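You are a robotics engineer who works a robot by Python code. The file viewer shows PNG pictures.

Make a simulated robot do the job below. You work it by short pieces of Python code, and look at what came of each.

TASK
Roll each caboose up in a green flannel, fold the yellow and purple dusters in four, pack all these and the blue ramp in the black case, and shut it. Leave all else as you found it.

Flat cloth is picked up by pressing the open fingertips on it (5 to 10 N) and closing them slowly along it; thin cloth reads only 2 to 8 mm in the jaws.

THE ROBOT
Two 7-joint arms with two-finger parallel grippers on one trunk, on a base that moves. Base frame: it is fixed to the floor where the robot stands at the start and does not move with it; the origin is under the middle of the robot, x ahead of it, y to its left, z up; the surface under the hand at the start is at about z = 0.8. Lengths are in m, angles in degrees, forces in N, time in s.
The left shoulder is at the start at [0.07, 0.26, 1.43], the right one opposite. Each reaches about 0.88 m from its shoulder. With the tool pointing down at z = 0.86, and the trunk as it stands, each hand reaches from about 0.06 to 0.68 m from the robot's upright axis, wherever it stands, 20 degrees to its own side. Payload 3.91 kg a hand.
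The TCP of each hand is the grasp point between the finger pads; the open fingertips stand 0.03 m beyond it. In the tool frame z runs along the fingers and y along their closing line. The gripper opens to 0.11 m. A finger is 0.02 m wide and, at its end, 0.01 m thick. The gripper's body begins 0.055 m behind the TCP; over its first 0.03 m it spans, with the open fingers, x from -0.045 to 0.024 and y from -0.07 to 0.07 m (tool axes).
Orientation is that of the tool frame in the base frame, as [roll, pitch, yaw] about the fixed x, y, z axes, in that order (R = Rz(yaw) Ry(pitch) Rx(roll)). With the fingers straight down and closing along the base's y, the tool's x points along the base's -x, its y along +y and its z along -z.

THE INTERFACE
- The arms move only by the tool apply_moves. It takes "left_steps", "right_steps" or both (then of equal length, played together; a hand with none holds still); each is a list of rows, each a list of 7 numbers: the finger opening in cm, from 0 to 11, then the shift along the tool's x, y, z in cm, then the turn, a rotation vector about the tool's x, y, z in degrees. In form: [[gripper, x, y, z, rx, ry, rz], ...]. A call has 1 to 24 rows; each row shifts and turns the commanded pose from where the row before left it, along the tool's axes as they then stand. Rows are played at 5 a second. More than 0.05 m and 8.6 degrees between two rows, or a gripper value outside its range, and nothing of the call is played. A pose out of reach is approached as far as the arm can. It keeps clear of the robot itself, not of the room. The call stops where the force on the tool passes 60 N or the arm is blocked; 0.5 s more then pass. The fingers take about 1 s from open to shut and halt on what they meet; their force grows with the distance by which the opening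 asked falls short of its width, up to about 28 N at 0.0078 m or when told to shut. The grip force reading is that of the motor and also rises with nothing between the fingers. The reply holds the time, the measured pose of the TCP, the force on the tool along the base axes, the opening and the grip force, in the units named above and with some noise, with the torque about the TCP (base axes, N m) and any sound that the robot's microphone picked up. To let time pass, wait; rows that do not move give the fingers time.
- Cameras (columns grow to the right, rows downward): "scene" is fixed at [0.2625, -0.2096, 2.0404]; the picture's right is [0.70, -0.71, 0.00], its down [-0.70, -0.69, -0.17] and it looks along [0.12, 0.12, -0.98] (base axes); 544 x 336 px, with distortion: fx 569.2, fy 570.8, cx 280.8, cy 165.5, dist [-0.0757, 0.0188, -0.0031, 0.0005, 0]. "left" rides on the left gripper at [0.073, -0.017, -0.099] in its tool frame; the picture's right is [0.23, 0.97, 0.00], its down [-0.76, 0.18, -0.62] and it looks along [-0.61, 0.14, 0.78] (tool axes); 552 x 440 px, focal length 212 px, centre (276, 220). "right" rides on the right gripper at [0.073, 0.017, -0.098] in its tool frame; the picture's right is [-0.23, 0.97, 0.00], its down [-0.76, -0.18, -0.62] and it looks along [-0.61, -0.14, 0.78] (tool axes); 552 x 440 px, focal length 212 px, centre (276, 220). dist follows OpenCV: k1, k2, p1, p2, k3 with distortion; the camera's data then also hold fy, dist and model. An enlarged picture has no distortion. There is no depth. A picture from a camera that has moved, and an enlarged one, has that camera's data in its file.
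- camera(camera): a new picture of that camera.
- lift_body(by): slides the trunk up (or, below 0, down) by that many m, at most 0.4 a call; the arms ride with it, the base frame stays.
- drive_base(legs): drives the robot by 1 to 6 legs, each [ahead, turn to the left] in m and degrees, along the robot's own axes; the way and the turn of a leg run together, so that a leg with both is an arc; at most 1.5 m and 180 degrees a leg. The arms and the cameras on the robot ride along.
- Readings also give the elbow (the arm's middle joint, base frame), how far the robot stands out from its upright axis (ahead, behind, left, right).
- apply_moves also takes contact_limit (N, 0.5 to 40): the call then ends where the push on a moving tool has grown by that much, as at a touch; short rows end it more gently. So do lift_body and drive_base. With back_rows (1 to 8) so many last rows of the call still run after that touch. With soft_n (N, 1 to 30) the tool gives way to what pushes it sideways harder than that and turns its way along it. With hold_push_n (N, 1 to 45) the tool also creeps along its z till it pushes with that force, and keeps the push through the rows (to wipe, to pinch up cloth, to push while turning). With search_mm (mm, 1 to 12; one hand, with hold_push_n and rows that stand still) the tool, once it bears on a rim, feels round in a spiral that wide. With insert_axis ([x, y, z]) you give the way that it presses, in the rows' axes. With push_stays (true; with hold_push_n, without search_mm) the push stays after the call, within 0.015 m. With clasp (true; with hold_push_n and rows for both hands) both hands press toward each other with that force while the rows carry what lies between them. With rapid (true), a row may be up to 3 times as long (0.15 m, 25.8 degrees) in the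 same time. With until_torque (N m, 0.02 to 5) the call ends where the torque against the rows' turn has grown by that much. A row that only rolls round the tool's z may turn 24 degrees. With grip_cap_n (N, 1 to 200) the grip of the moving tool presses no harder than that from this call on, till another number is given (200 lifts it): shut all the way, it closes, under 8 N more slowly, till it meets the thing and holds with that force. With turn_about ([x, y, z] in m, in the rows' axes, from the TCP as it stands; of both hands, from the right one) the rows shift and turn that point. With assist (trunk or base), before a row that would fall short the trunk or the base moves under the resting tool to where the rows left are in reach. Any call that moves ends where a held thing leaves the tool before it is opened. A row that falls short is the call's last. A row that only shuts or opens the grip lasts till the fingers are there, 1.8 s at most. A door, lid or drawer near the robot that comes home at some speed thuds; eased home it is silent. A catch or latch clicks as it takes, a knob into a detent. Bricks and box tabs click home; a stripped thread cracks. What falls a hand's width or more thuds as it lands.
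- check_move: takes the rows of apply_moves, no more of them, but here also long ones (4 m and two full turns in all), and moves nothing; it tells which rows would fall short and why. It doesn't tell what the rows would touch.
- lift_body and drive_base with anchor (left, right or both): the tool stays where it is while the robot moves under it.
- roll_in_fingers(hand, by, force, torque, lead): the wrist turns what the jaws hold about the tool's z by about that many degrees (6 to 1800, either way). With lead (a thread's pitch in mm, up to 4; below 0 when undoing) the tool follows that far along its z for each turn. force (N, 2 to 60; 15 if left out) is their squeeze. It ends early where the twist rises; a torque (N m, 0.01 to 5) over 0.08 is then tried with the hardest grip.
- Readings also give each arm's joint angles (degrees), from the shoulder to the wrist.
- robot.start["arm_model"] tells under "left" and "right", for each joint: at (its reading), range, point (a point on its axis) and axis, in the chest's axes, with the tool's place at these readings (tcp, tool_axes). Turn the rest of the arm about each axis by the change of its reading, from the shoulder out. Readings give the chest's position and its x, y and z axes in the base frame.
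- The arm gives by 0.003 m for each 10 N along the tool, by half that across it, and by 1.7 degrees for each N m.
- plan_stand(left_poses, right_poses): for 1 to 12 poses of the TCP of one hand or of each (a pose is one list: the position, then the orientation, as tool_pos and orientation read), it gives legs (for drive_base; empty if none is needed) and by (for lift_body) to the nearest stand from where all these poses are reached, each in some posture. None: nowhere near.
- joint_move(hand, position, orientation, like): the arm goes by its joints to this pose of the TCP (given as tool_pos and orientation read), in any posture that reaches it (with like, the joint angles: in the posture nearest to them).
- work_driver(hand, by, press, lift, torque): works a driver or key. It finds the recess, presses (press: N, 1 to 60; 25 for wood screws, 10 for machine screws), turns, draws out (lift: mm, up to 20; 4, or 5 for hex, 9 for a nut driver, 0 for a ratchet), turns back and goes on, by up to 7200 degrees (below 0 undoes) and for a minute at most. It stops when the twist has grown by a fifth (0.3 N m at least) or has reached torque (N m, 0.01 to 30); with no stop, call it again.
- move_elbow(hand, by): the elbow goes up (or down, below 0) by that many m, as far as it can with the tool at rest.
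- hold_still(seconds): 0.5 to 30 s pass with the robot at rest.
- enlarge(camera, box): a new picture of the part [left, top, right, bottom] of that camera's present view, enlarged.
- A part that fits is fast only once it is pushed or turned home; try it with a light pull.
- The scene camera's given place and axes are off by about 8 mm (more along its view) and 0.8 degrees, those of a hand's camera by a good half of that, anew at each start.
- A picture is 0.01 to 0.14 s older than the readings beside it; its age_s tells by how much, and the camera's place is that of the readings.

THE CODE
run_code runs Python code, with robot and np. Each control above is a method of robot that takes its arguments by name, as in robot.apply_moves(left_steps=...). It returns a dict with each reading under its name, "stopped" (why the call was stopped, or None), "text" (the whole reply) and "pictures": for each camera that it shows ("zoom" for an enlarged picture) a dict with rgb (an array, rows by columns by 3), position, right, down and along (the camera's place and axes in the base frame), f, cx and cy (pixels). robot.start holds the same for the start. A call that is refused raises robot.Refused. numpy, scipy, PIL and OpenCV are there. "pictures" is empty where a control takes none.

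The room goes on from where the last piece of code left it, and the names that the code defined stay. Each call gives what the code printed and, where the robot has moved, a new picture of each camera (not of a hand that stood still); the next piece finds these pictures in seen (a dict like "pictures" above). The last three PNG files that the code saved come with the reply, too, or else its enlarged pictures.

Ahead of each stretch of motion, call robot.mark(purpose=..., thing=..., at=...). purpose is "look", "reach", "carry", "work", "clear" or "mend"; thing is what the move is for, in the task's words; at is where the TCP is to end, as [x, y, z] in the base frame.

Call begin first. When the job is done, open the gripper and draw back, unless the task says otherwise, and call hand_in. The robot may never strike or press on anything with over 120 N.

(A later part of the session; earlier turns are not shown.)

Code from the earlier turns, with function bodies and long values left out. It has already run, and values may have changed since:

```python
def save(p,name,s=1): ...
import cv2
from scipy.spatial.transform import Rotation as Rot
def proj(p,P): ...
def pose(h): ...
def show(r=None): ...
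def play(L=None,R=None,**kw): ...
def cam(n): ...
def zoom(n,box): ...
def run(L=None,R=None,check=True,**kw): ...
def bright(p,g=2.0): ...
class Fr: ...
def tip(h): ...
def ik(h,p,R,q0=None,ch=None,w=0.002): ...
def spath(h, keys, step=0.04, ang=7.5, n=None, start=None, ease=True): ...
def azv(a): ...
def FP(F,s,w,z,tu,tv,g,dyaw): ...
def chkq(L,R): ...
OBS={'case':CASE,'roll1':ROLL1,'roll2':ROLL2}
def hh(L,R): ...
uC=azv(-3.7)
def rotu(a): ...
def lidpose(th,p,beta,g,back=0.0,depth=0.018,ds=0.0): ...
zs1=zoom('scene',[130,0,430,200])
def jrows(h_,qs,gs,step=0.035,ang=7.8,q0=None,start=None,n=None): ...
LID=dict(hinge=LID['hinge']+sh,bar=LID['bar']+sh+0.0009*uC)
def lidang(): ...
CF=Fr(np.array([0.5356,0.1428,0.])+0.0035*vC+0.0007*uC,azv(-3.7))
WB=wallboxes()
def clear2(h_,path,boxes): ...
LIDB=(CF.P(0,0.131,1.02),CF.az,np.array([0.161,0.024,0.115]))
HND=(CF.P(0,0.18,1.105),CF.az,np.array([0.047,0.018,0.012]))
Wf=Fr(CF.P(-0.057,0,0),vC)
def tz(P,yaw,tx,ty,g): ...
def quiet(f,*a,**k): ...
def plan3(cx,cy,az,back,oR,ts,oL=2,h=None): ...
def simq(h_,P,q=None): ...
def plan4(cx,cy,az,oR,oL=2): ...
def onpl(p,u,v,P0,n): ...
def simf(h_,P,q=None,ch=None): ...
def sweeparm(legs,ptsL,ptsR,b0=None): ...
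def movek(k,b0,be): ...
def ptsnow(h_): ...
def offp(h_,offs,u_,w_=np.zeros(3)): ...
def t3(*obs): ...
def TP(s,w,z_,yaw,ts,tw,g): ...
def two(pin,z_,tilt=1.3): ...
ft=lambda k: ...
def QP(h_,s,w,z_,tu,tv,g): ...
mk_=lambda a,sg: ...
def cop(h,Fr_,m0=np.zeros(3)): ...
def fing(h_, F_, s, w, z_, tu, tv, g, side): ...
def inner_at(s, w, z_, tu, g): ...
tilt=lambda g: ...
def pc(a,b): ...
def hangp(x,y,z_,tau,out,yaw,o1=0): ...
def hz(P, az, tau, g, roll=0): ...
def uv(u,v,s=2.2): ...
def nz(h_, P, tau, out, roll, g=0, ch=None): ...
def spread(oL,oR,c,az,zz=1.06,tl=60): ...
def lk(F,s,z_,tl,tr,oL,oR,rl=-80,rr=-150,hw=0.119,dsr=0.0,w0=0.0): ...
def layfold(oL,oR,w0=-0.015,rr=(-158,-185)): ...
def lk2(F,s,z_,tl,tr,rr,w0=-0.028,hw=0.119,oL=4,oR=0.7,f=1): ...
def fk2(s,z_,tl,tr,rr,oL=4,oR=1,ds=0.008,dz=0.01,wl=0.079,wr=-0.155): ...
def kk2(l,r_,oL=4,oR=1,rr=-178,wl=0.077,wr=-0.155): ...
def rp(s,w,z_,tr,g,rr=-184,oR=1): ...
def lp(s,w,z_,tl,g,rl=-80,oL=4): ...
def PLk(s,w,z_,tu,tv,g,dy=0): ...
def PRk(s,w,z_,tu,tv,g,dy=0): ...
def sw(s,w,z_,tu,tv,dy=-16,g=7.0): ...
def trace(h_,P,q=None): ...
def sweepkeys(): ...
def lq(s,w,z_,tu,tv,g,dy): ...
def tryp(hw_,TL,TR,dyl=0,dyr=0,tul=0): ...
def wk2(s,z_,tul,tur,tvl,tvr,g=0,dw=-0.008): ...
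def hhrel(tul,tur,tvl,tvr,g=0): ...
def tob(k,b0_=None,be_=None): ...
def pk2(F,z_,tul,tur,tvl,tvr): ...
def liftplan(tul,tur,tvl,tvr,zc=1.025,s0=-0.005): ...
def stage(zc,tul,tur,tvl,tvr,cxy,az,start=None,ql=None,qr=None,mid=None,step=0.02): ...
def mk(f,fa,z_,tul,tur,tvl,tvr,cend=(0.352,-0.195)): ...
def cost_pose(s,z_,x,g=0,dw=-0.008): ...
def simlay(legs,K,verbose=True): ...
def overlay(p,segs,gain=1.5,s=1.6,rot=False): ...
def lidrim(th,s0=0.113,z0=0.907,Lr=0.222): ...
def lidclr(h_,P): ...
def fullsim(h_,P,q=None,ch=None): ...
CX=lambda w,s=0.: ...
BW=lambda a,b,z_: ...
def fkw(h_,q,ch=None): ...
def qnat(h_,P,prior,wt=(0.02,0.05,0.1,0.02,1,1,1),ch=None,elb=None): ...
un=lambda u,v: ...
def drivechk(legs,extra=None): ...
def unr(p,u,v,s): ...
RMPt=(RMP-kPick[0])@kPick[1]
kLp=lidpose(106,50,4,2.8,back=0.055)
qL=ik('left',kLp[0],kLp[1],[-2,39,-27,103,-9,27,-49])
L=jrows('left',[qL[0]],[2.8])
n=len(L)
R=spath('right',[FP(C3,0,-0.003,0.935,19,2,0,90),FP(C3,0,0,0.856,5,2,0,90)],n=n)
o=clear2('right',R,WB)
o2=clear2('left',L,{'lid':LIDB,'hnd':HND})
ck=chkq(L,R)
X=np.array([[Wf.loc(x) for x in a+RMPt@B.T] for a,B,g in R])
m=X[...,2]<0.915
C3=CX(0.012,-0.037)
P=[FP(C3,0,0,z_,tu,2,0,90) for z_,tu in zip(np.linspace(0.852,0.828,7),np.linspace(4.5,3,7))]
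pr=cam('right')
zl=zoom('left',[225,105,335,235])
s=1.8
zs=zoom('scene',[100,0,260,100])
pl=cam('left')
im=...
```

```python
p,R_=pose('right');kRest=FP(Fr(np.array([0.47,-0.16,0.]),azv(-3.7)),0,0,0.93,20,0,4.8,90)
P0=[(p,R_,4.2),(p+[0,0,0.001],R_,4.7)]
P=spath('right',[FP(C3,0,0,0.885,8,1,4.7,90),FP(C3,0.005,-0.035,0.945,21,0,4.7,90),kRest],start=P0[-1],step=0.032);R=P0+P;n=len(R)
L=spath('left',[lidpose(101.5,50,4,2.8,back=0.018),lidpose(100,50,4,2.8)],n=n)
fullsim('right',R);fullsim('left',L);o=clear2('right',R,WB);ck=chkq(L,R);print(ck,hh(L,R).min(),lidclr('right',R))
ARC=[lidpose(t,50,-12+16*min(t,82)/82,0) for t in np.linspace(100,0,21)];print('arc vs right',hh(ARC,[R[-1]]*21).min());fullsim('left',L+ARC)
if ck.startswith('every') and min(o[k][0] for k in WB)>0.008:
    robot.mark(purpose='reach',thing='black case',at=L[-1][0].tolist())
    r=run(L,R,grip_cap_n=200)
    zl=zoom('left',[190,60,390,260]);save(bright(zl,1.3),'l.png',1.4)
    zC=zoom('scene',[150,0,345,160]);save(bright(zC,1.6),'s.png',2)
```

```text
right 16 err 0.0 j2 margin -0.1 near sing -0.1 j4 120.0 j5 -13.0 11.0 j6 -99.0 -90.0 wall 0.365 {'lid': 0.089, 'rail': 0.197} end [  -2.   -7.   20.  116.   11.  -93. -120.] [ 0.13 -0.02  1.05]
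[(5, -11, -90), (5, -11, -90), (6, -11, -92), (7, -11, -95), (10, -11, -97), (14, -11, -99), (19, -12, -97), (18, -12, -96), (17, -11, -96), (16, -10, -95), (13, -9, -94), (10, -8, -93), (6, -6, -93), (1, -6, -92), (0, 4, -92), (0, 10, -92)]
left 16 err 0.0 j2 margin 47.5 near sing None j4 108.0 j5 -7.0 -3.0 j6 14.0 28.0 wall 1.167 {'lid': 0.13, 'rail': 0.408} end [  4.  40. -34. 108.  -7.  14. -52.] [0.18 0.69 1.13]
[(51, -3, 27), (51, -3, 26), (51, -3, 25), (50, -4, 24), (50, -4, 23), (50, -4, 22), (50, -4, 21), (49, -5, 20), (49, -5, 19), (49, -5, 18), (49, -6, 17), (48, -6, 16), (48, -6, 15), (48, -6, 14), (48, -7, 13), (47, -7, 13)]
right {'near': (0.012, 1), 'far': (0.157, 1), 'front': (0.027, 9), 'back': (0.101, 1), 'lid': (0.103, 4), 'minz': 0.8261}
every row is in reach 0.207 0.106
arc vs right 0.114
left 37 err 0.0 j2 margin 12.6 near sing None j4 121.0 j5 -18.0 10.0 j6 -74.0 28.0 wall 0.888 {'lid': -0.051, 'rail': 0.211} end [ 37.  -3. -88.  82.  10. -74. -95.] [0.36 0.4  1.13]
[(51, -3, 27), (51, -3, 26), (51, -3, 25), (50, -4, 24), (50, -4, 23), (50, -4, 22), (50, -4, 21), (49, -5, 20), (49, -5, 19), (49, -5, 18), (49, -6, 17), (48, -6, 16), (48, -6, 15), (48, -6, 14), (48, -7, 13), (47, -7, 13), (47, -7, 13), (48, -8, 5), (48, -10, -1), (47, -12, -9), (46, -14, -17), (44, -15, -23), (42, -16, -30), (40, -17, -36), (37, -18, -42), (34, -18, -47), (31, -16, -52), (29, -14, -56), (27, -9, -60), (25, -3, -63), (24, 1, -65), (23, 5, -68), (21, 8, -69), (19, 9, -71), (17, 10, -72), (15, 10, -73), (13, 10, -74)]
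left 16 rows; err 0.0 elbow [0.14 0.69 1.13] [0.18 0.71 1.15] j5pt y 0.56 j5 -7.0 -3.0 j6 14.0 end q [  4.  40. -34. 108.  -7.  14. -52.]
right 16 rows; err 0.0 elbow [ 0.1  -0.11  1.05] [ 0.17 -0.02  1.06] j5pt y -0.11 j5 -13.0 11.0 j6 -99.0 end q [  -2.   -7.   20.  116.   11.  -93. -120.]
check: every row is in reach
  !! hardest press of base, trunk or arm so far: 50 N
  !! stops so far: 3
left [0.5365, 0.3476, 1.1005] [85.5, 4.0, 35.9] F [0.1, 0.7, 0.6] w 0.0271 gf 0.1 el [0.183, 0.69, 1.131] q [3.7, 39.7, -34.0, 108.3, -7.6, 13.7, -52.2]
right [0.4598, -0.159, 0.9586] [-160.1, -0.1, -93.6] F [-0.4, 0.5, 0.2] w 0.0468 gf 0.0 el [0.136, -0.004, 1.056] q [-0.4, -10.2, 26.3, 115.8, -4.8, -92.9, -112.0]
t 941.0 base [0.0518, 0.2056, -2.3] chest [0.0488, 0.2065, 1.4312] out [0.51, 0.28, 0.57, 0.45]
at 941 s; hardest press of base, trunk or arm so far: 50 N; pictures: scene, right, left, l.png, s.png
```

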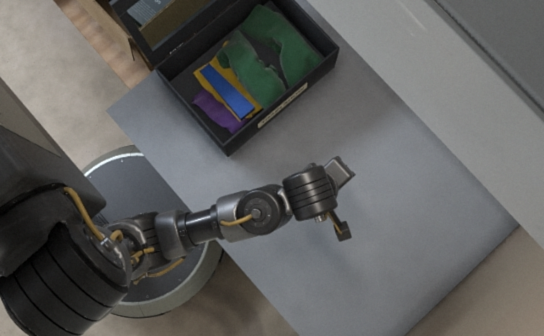

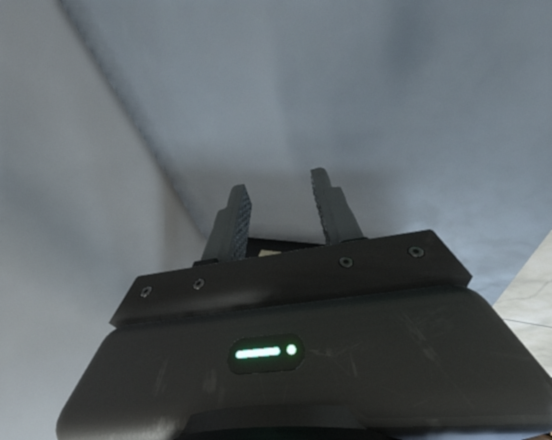

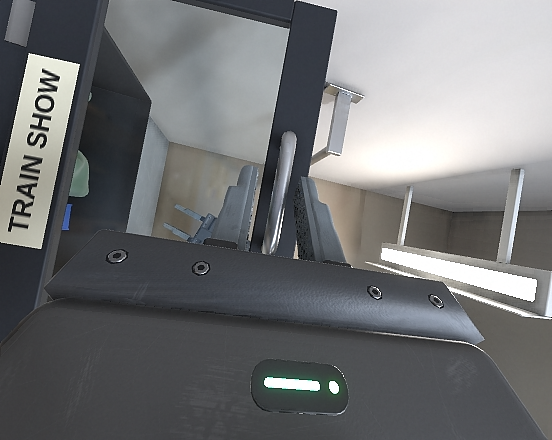

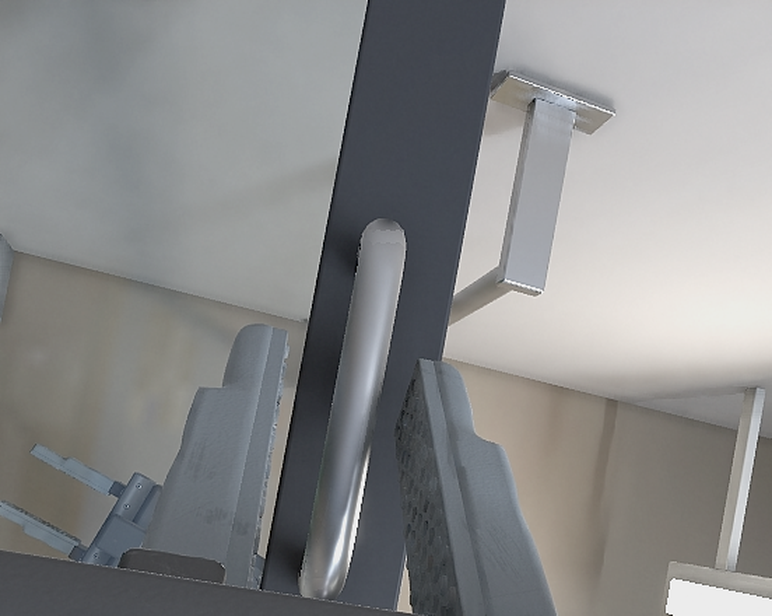

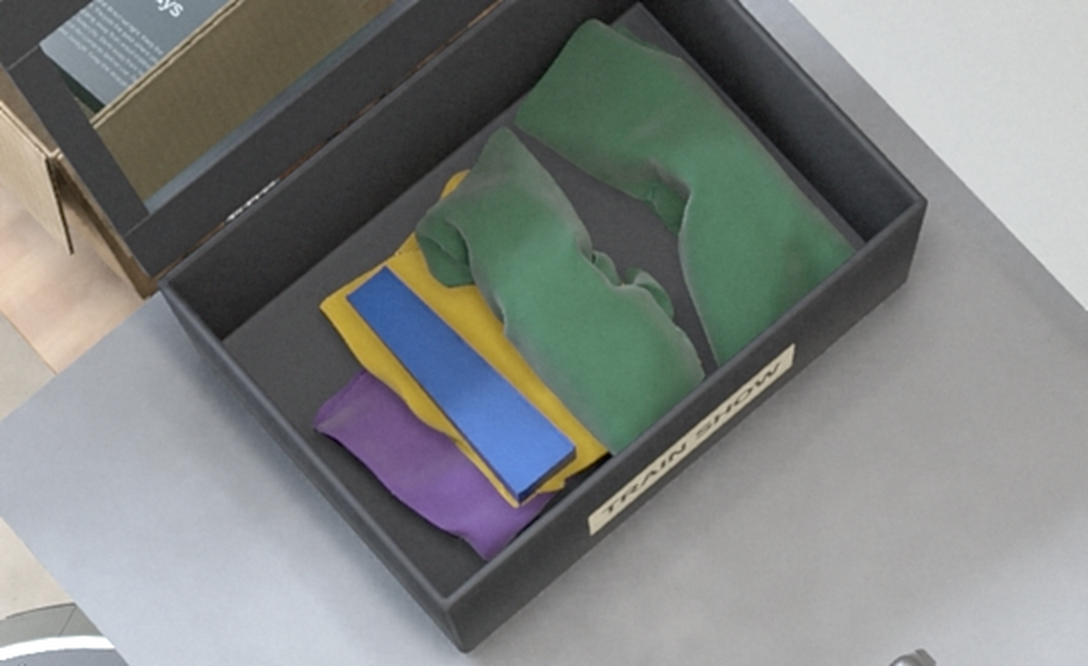

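```python
betc=lambda t:-12+16*min(max(t,0),82)/82
r=play(L=[[0,0,0,0,0,0,0]]);show(r);print(lidang())
if 0.007<r['left_width']<0.013:
    n=15;w=np.ones(n);w[0]=.4;w[1]=.8;w[-2]=.8;w[-1]=.4
    P=[lidpose(t,50,betc(t),0) for t in 100-(100-10)*np.cumsum(w)/w.sum()];fullsim('left',P)
    robot.mark(purpose='work',thing='black case',at=lidpose(0,50,-12,0)[0].tolist())
    r=run(L=P);print(lidang())
    zC=zoom('scene',[150,0,345,160]);save(bright(zC,1.6),'s.png',1.8)
```

```text
!! hardest press of base, trunk or arm so far: 50 N
  !! stops so far: 3
left [0.5369, 0.3477, 1.1027] [85.2, 3.9, 35.9] F [0.1, 1.1, 6.2] w 0.0096 gf 28.4 el [0.183, 0.69, 1.132] q [3.7, 39.7, -33.9, 108.4, -7.5, 13.9, -52.3]
right [0.4597, -0.1592, 0.9583] [-160.1, -0.1, -93.6] F [-0.2, 0.1, 0.3] w 0.0468 gf 0.1 el [0.136, -0.004, 1.056] q [-0.5, -10.2, 26.3, 115.8, -4.8, -92.8, -111.9]
t 941.8 base [0.0518, 0.2056, -2.3] chest [0.0488, 0.206, 1.4313] out [0.51, 0.28, 0.57, 0.45]
(np.float64(99.93591875114494), np.float64(0.20963879830150062))
left 15 err 0.0 j2 margin 17.4 near sing None j4 121.0 j5 -18.0 9.0 j6 -73.0 9.0 wall 0.92 {'lid': -0.051, 'rail': 0.211} end [ 37.   2. -84.  92.   9. -73. -94.] [0.36 0.44 1.13]
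[(48, -8, 9), (48, -10, 1), (47, -12, -9), (45, -14, -19), (43, -16, -27), (40, -17, -36), (36, -18, -43), (32, -17, -50), (29, -14, -56), (26, -7, -61), (25, 0, -65), (23, 5, -68), (21, 8, -70), (19, 9, -72), (17, 9, -72)]
left 15 rows; err 0.0 elbow [0.19 0.44 1.1 ] [0.36 0.69 1.13] j5pt y 0.2 j5 -18.0 9.0 j6 -73.0 end q [ 37.   2. -84.  92.   9. -73. -94.]
check: every row is in reach
  !! hardest press of base, trunk or arm so far: 50 N
  !! stops so far: 3
left [0.5181, 0.0702, 0.9897] [154.9, -37.0, 12.0] F [0.1, -2.3, 0.1] w 0.0096 gf 27.8 el [0.349, 0.433, 1.123] q [35.0, 1.4, -83.1, 91.1, 12.9, -72.6, -98.8]
right [0.4601, -0.1597, 0.9582] [-160.1, -0.1, -93.6] F [-0.4, 0.5, 0.3] w 0.0468 gf 0.0 el [0.136, -0.004, 1.056] q [-0.5, -10.2, 26.3, 115.8, -4.8, -92.9, -111.9]
t 945.4 base [0.0518, 0.2056, -2.3] chest [0.0494, 0.2053, 1.4312] out [0.5, 0.28, 0.32, 0.45]
(np.float64(9.091770507056479), np.float64(0.2083928235877828))
at 945 s; hardest press of base, trunk or arm so far: 50 N; pictures: scene, left, s.png
```

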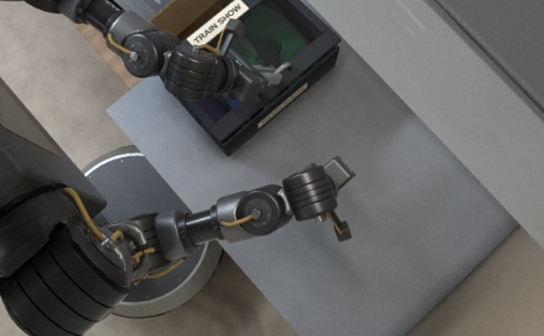

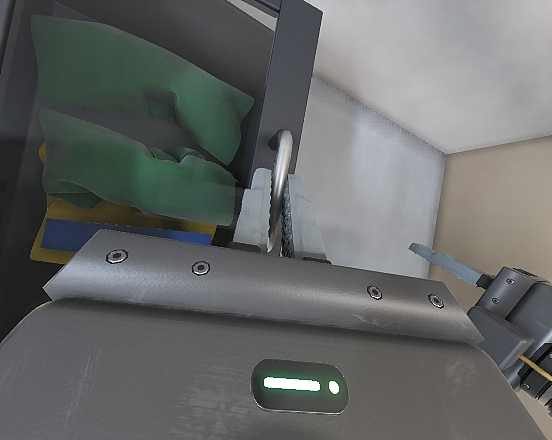

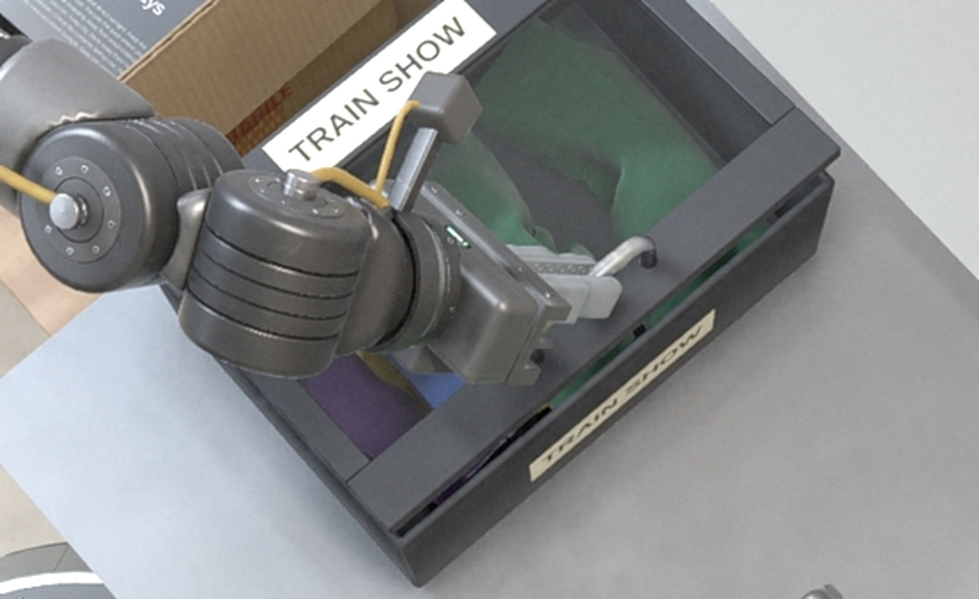

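```python
P=[lidpose(t,50,betc(t),0) for t in(8,6.5,5,3.5,2.2,1.0,0.0,-0.6,-1.2)]
r=run(L=P,contact_limit=18);print(lidang());print([l for l in r['text'].split('\n') if any(k in l for k in('sound','click','hear','thud'))])
zC=zoom('scene',[200,20,350,170]);save(bright(zC,1.8),'s.png',1.8)
```

```text
left 9 rows; err 0.0 elbow [0.35 0.4  1.13] [0.35 0.43 1.13] j5pt y 0.17 j5 13.0 13.0 j6 -75.0 end q [ 37.  -4. -88.  81.  13. -75. -99.]
check: every row is in reach
  !! heard: click
  !! hardest press of base, trunk or arm so far: 50 N
  !! stops so far: 3
  !! stopped in row 9 (left hand): the force on the tool changed by as much as was asked; the commanded pose now lies on the row's line, as far along as the tool got
STOPPED: stopped in row 9 (left hand): the force on the tool changed by as much as was asked; the commanded pose now lies on the row's line, as far along as the tool got
left [0.5174, 0.0609, 0.9623] [165.2, -39.2, 5.8] F [-1.4, 0.7, -0.5] w 0.0096 gf 27.7 el [0.355, 0.403, 1.132] q [37.1, -3.1, -88.0, 82.5, 12.7, -75.4, -98.6]
right [0.4592, -0.1592, 0.9589] [-160.1, -0.1, -93.6] F [-0.6, 0.2, 0.1] w 0.0468 gf 0.1 el [0.136, -0.004, 1.056] q [-0.5, -10.2, 26.3, 115.8, -4.8, -92.9, -111.9]
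t 948.0 base [0.0518, 0.2056, -2.3] chest [0.0481, 0.2061, 1.431] out [0.5, 0.28, 0.32, 0.45]
(np.float64(1.1556355147677382), np.float64(0.20806625940831336))
['heard: click']
at 948 s; hardest press of base, trunk or arm so far: 50 N; pictures: scene, left, s.png
```

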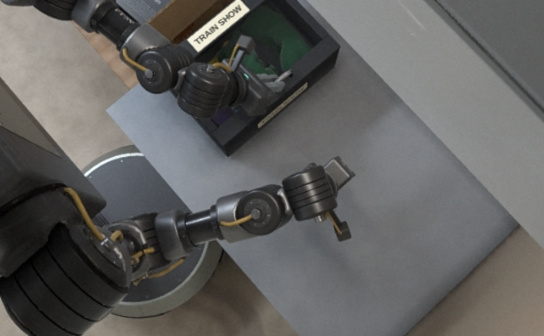

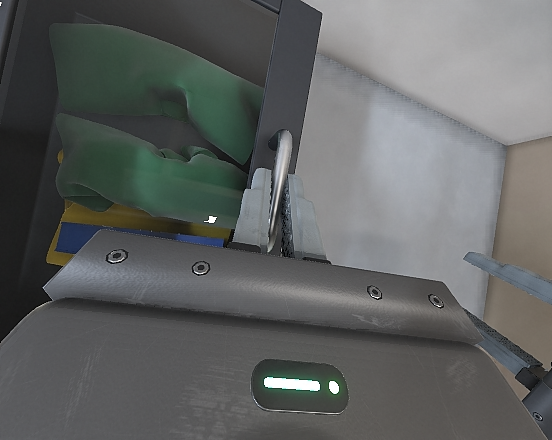

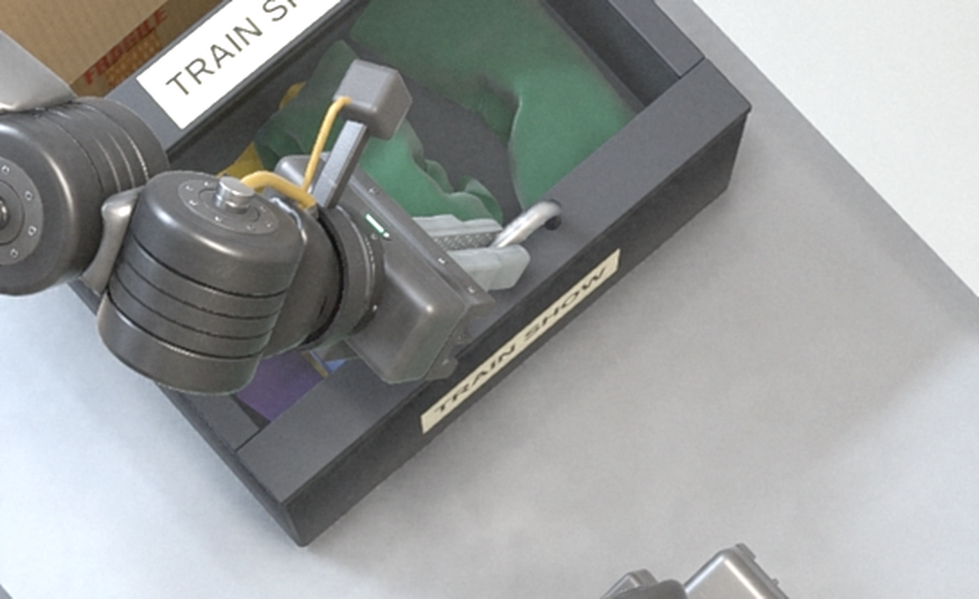

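```python
a=zoom('scene',[205,125,255,165]);b=zoom('scene',[305,30,355,80])
save(np.vstack([bright(a,2.6),bright(b,2.6)]),'a.png',1.4)
z0=zs1;c1=proj(z0,CF.P(-0.16,-0.111,0.89));c2=proj(z0,CF.P(0.16,-0.111,0.89));print(c1,c2)
crop=lambda p,c:cv2.resize(bright(p,2.6)[int(c[1])-35:int(c[1])+35,int(c[0])-45:int(c[0])+45],None,fx=7,fy=7,interpolation=cv2.INTER_CUBIC)
zn=zoom('scene',[130,0,430,200])
save(np.vstack([np.hstack([crop(z0,c1),crop(zn,c1)]),np.hstack([crop(z0,c2),crop(zn,c2)])]),'b.png')
zl=zoom('left',[225,105,335,235]);s=1.6;im=cv2.resize(bright(zl,1.3),None,fx=s,fy=s,interpolation=cv2.INTER_CUBIC)
for th,col in((0,(255,0,0)),(1.2,(0,255,0))):
    for s_ in np.linspace(0,0.036,4):
        u,v=proj(zl,LID['hinge']+rotu(-th)@(LID['bar']+s_*uC-LID['hinge']));cv2.circle(im,(int(u*s),int(v*s)),3,col,-1)
save(im,'l.png')
```

```text
[179.146  247.6306] [370.2639  85.4709]
at 948 s; hardest press of base, trunk or arm so far: 50 N; pictures: a.png, b.png, l.png
```

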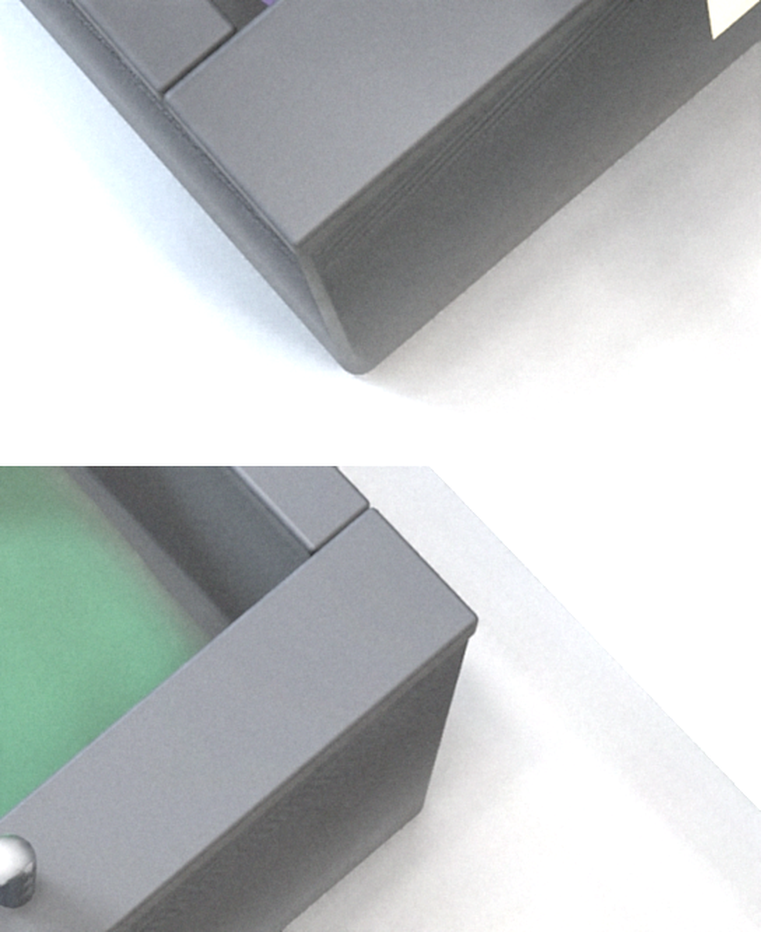

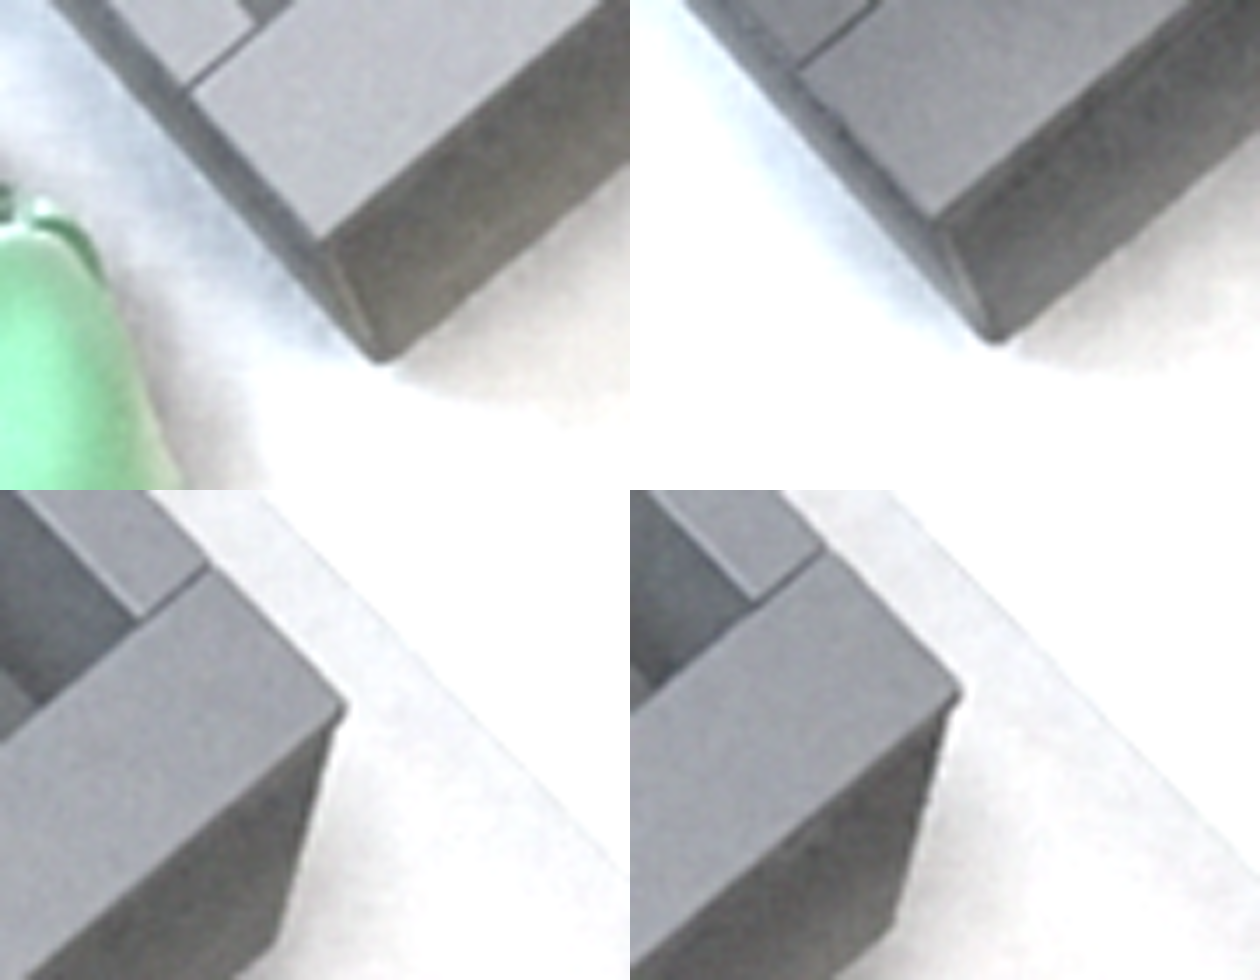

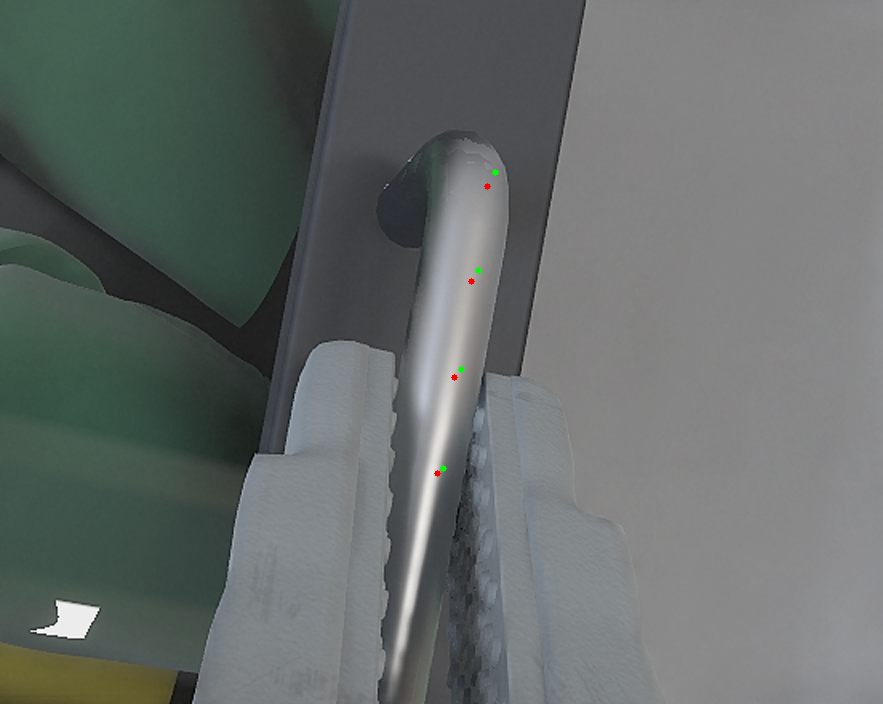

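```python
p,R_=pose('left');P=[(p+[0,0,d],R_,0) for d in(0.0006,0.0012,0.0018,0.0024,0.003,0.003,0.003)]
r=run(L=P,contact_limit=5);print(lidang(),pose('left')[0]-p);print([l for l in r['text'].split('\n') if any(k in l for k in('sound','click','hear','thud','mean'))])
```

```text
left 7 rows; err 0.0 elbow [0.35 0.4  1.13] [0.35 0.4  1.13] j5pt y 0.17 j5 13.0 13.0 j6 -76.0 end q [ 37.  -3. -88.  83.  13. -76. -99.]
check: every row is in reach
  !! hardest press of base, trunk or arm so far: 50 N
  !! stops so far: 3
  !! stopped in row 3 (left hand): the force on the tool changed by as much as was asked; the commanded pose now lies on the row's line, as far along as the tool got
STOPPED: stopped in row 3 (left hand): the force on the tool changed by as much as was asked; the commanded pose now lies on the row's line, as far along as the tool got
left [0.5174, 0.061, 0.9624] [165.0, -39.1, 5.9] F [-3.3, -2.4, -2.9] w 0.0096 gf 28.3 el [0.354, 0.404, 1.131] q [37.0, -2.9, -87.9, 82.8, 12.7, -75.3, -98.5]
right [0.4597, -0.1598, 0.9583] [-160.1, -0.1, -93.6] F [-0.5, 0.3, 0.1] w 0.0468 gf 0.1 el [0.136, -0.004, 1.056] q [-0.5, -10.2, 26.3, 115.8, -4.8, -92.9, -111.9]
t 949.1 base [0.0518, 0.2056, -2.3] chest [0.0489, 0.2051, 1.4312] out [0.5, 0.28, 0.32, 0.45]
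(np.float64(1.1838206442553567), np.float64(0.20803135112094046)) [0.     0.0001 0.0001]
[]
at 949 s; hardest press of base, trunk or arm so far: 50 N; pictures: scene
```

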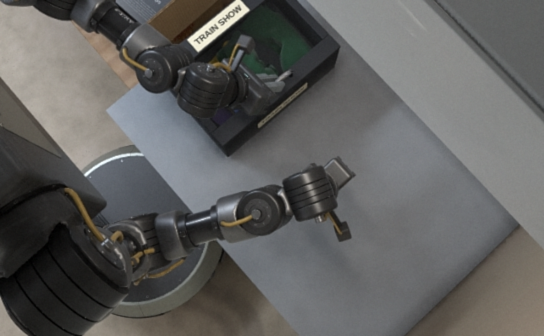

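```python
p,R_=pose('left');P0=[(p,R_,2.0),(p,R_,2.8)]
kE=(np.array([0.40,0.22,1.045]),Rot.from_rotvec(np.radians(8)*uC).as_matrix()@R_,6)
P=spath('left',[(p-0.035*R_[:,2],R_,3.2),(p-0.085*R_[:,2]+[0,0.02,0],R_,4.5),kE],start=P0[-1],step=0.032);fullsim('left',P0+P);clear2('left',P[2:],{'case':OBS['case']});ck=chkq(P0+P,None);print(ck,hh(P,[(*pose('right'),4.7)]*len(P)).min())
if ck.startswith('every'):
    robot.mark(purpose='clear',thing='black case',at=kE[0].tolist())
    r=run(L=P0+P);print([l for l in r['text'].split('\n') if any(k in l for k in('sound','click','hear','thud'))])
    zC=zoom('scene',[140,0,360,180]);save(bright(zC,1.7),'s.png',1.9);pl=cam('left');save(bright(pl,1.4),'l.png',1.7)
```

```text
left 11 err 0.0 j2 margin 12.6 near sing 15.2 j4 128.0 j5 10.0 16.0 j6 -108.0 -75.0 wall 0.887 {'lid': -0.031, 'rail': 0.227} end [  49.   15. -109.  128.   10. -108.  -80.] [0.41 0.52 1.18]
[(13, 12, -75), (13, 12, -75), (13, 13, -78), (15, 14, -84), (18, 15, -89), (20, 15, -93), (23, 15, -97), (25, 14, -101), (28, 13, -104), (31, 11, -107), (33, 10, -107)]
left {'case': (0.067, 1), 'minz': 0.9828}
every row is in reach 0.115
left 11 rows; err 0.0 elbow [0.35 0.4  1.13] [0.41 0.52 1.18] j5pt y 0.17 j5 10.0 16.0 j6 -108.0 end q [  49.   15. -109.  128.   10. -108.  -80.]
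check: every row is in reach
  !! hardest press of base, trunk or arm so far: 50 N
  !! stops so far: 3
left [0.4017, 0.2219, 1.0471] [175.5, -40.0, -0.6] F [0.7, 0.1, 0.4] w 0.0586 gf 0.0 el [0.409, 0.52, 1.181] q [49.5, 14.7, -108.2, 128.4, 10.7, -108.5, -81.1]
right [0.4605, -0.1592, 0.9597] [-160.1, -0.1, -93.6] F [-0.4, 0.1, 0.1] w 0.0468 gf 0.1 el [0.137, -0.005, 1.055] q [-0.3, -10.1, 26.2, 116.1, -4.8, -93.3, -111.9]
t 952.6 base [0.0518, 0.2056, -2.3] chest [0.0494, 0.2061, 1.4303] out [0.47, 0.28, 0.4, 0.45]
[]
at 953 s; hardest press of base, trunk or arm so far: 50 N; pictures: scene, left, s.png, l.png
```

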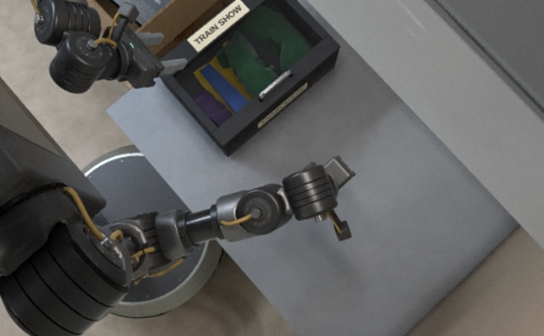

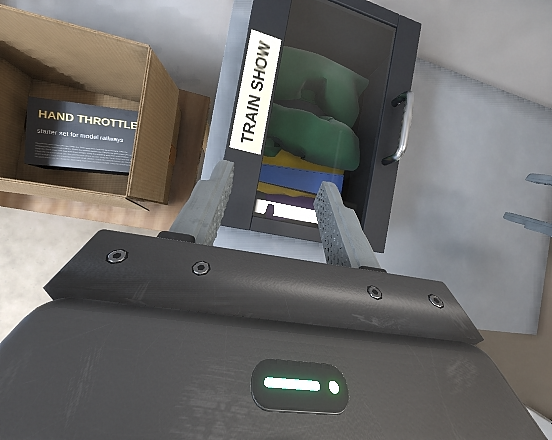

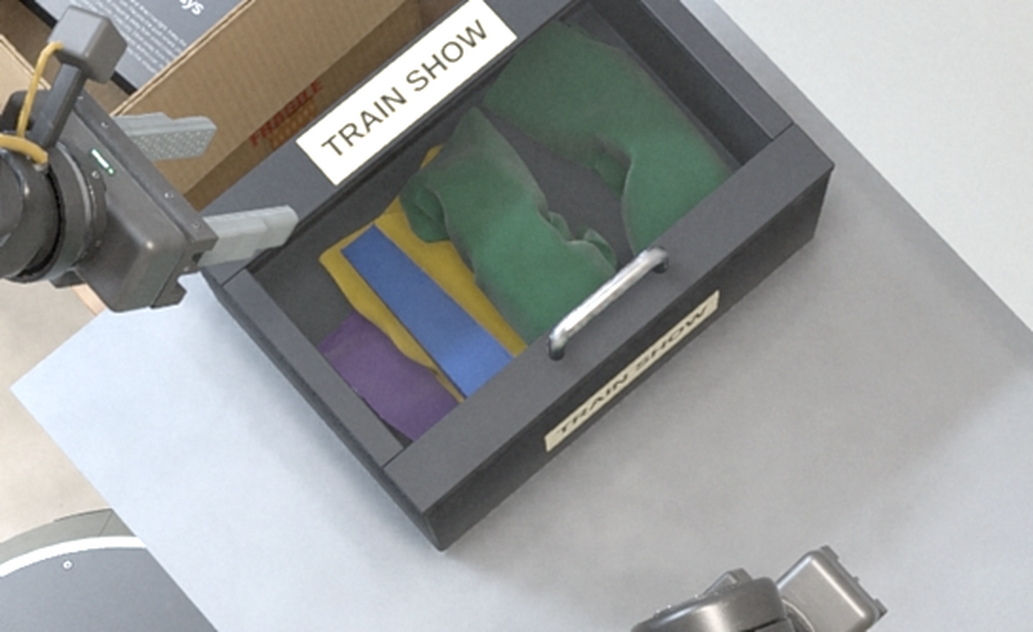

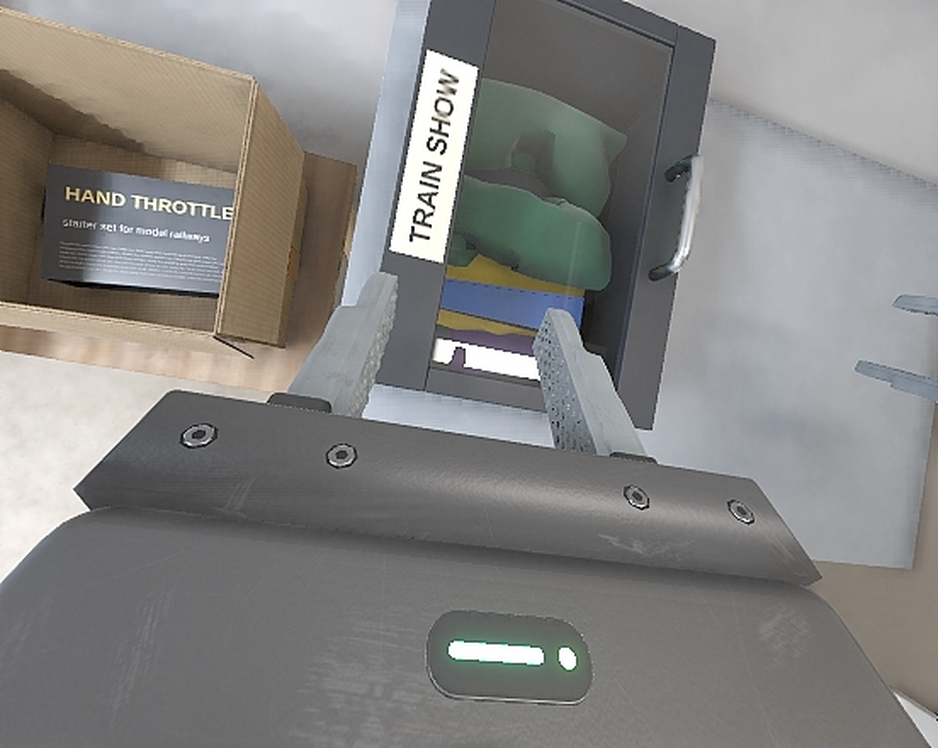

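```python
s0=robot.start['pictures']['scene'];s1=cam('scene')
save(np.vstack([bright(s0['rgb'] if False else s0,1.3),bright(s1,1.3)]),'a.png',1.8)
a=zoom('scene',[205,125,255,165]);b=zoom('scene',[305,30,355,80]);save(np.vstack([bright(a,2.3),bright(b,2.3)]),'b.png',1.2)
```

```text
at 953 s; hardest press of base, trunk or arm so far: 50 N; pictures: a.png, b.png
```

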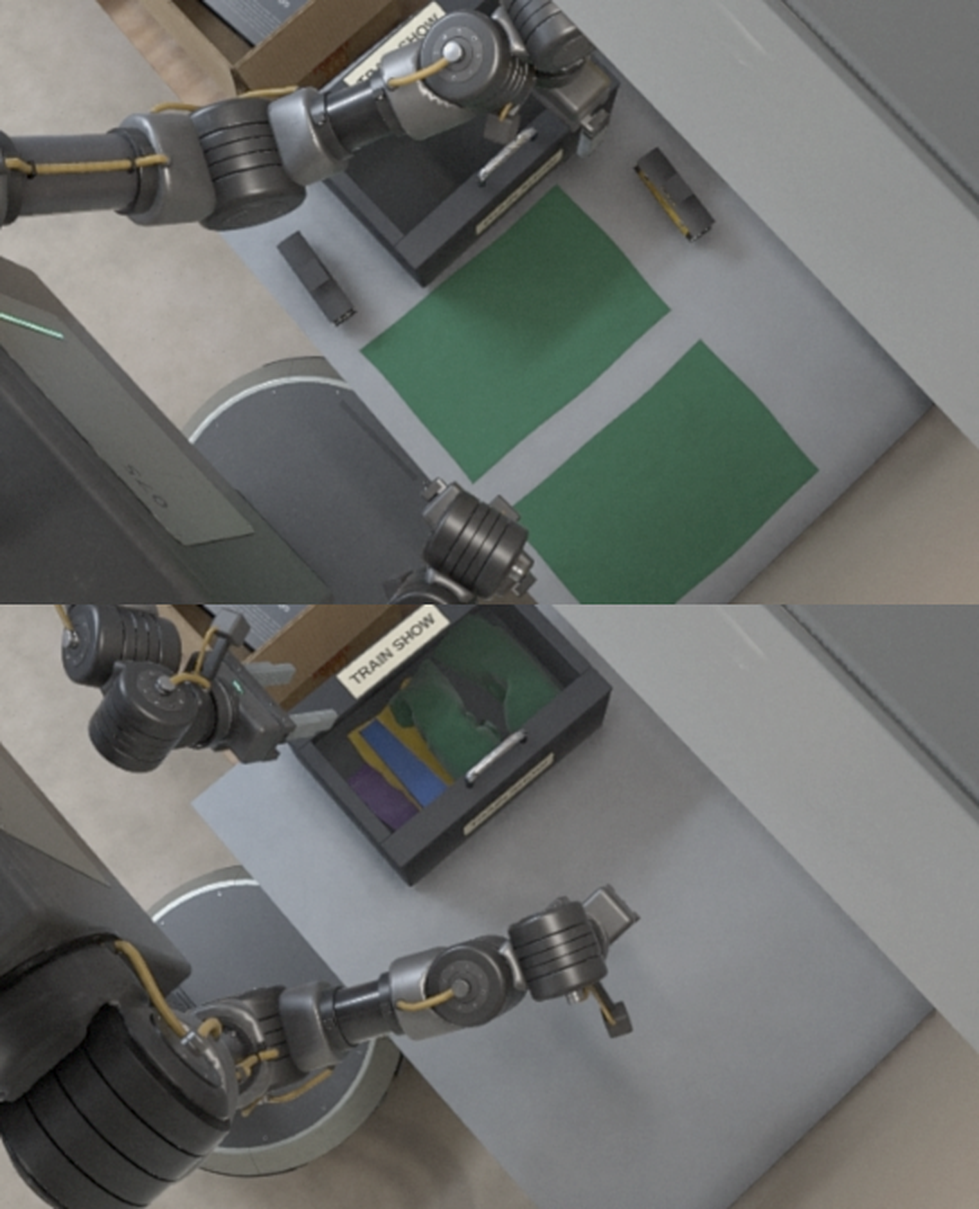

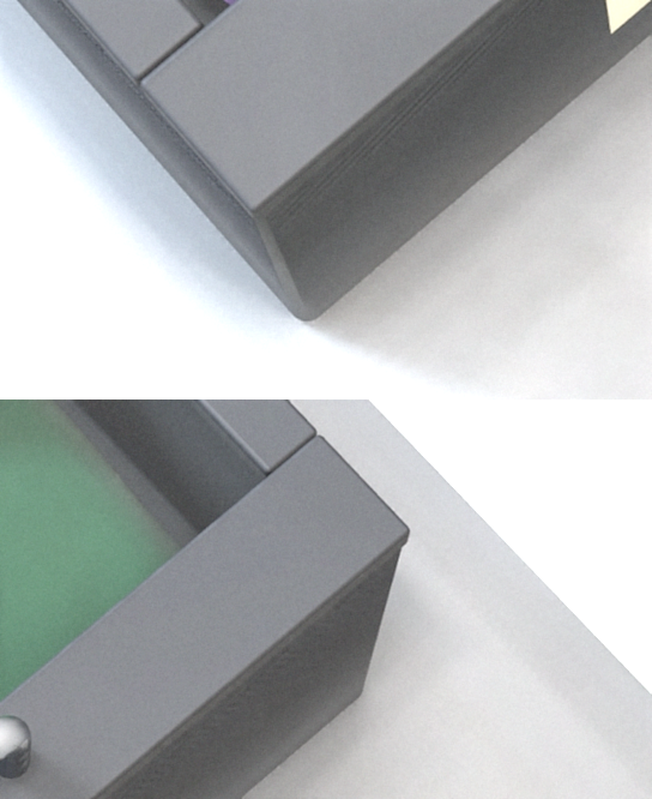

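Request:
hand_in()

```text
Handed in.
```

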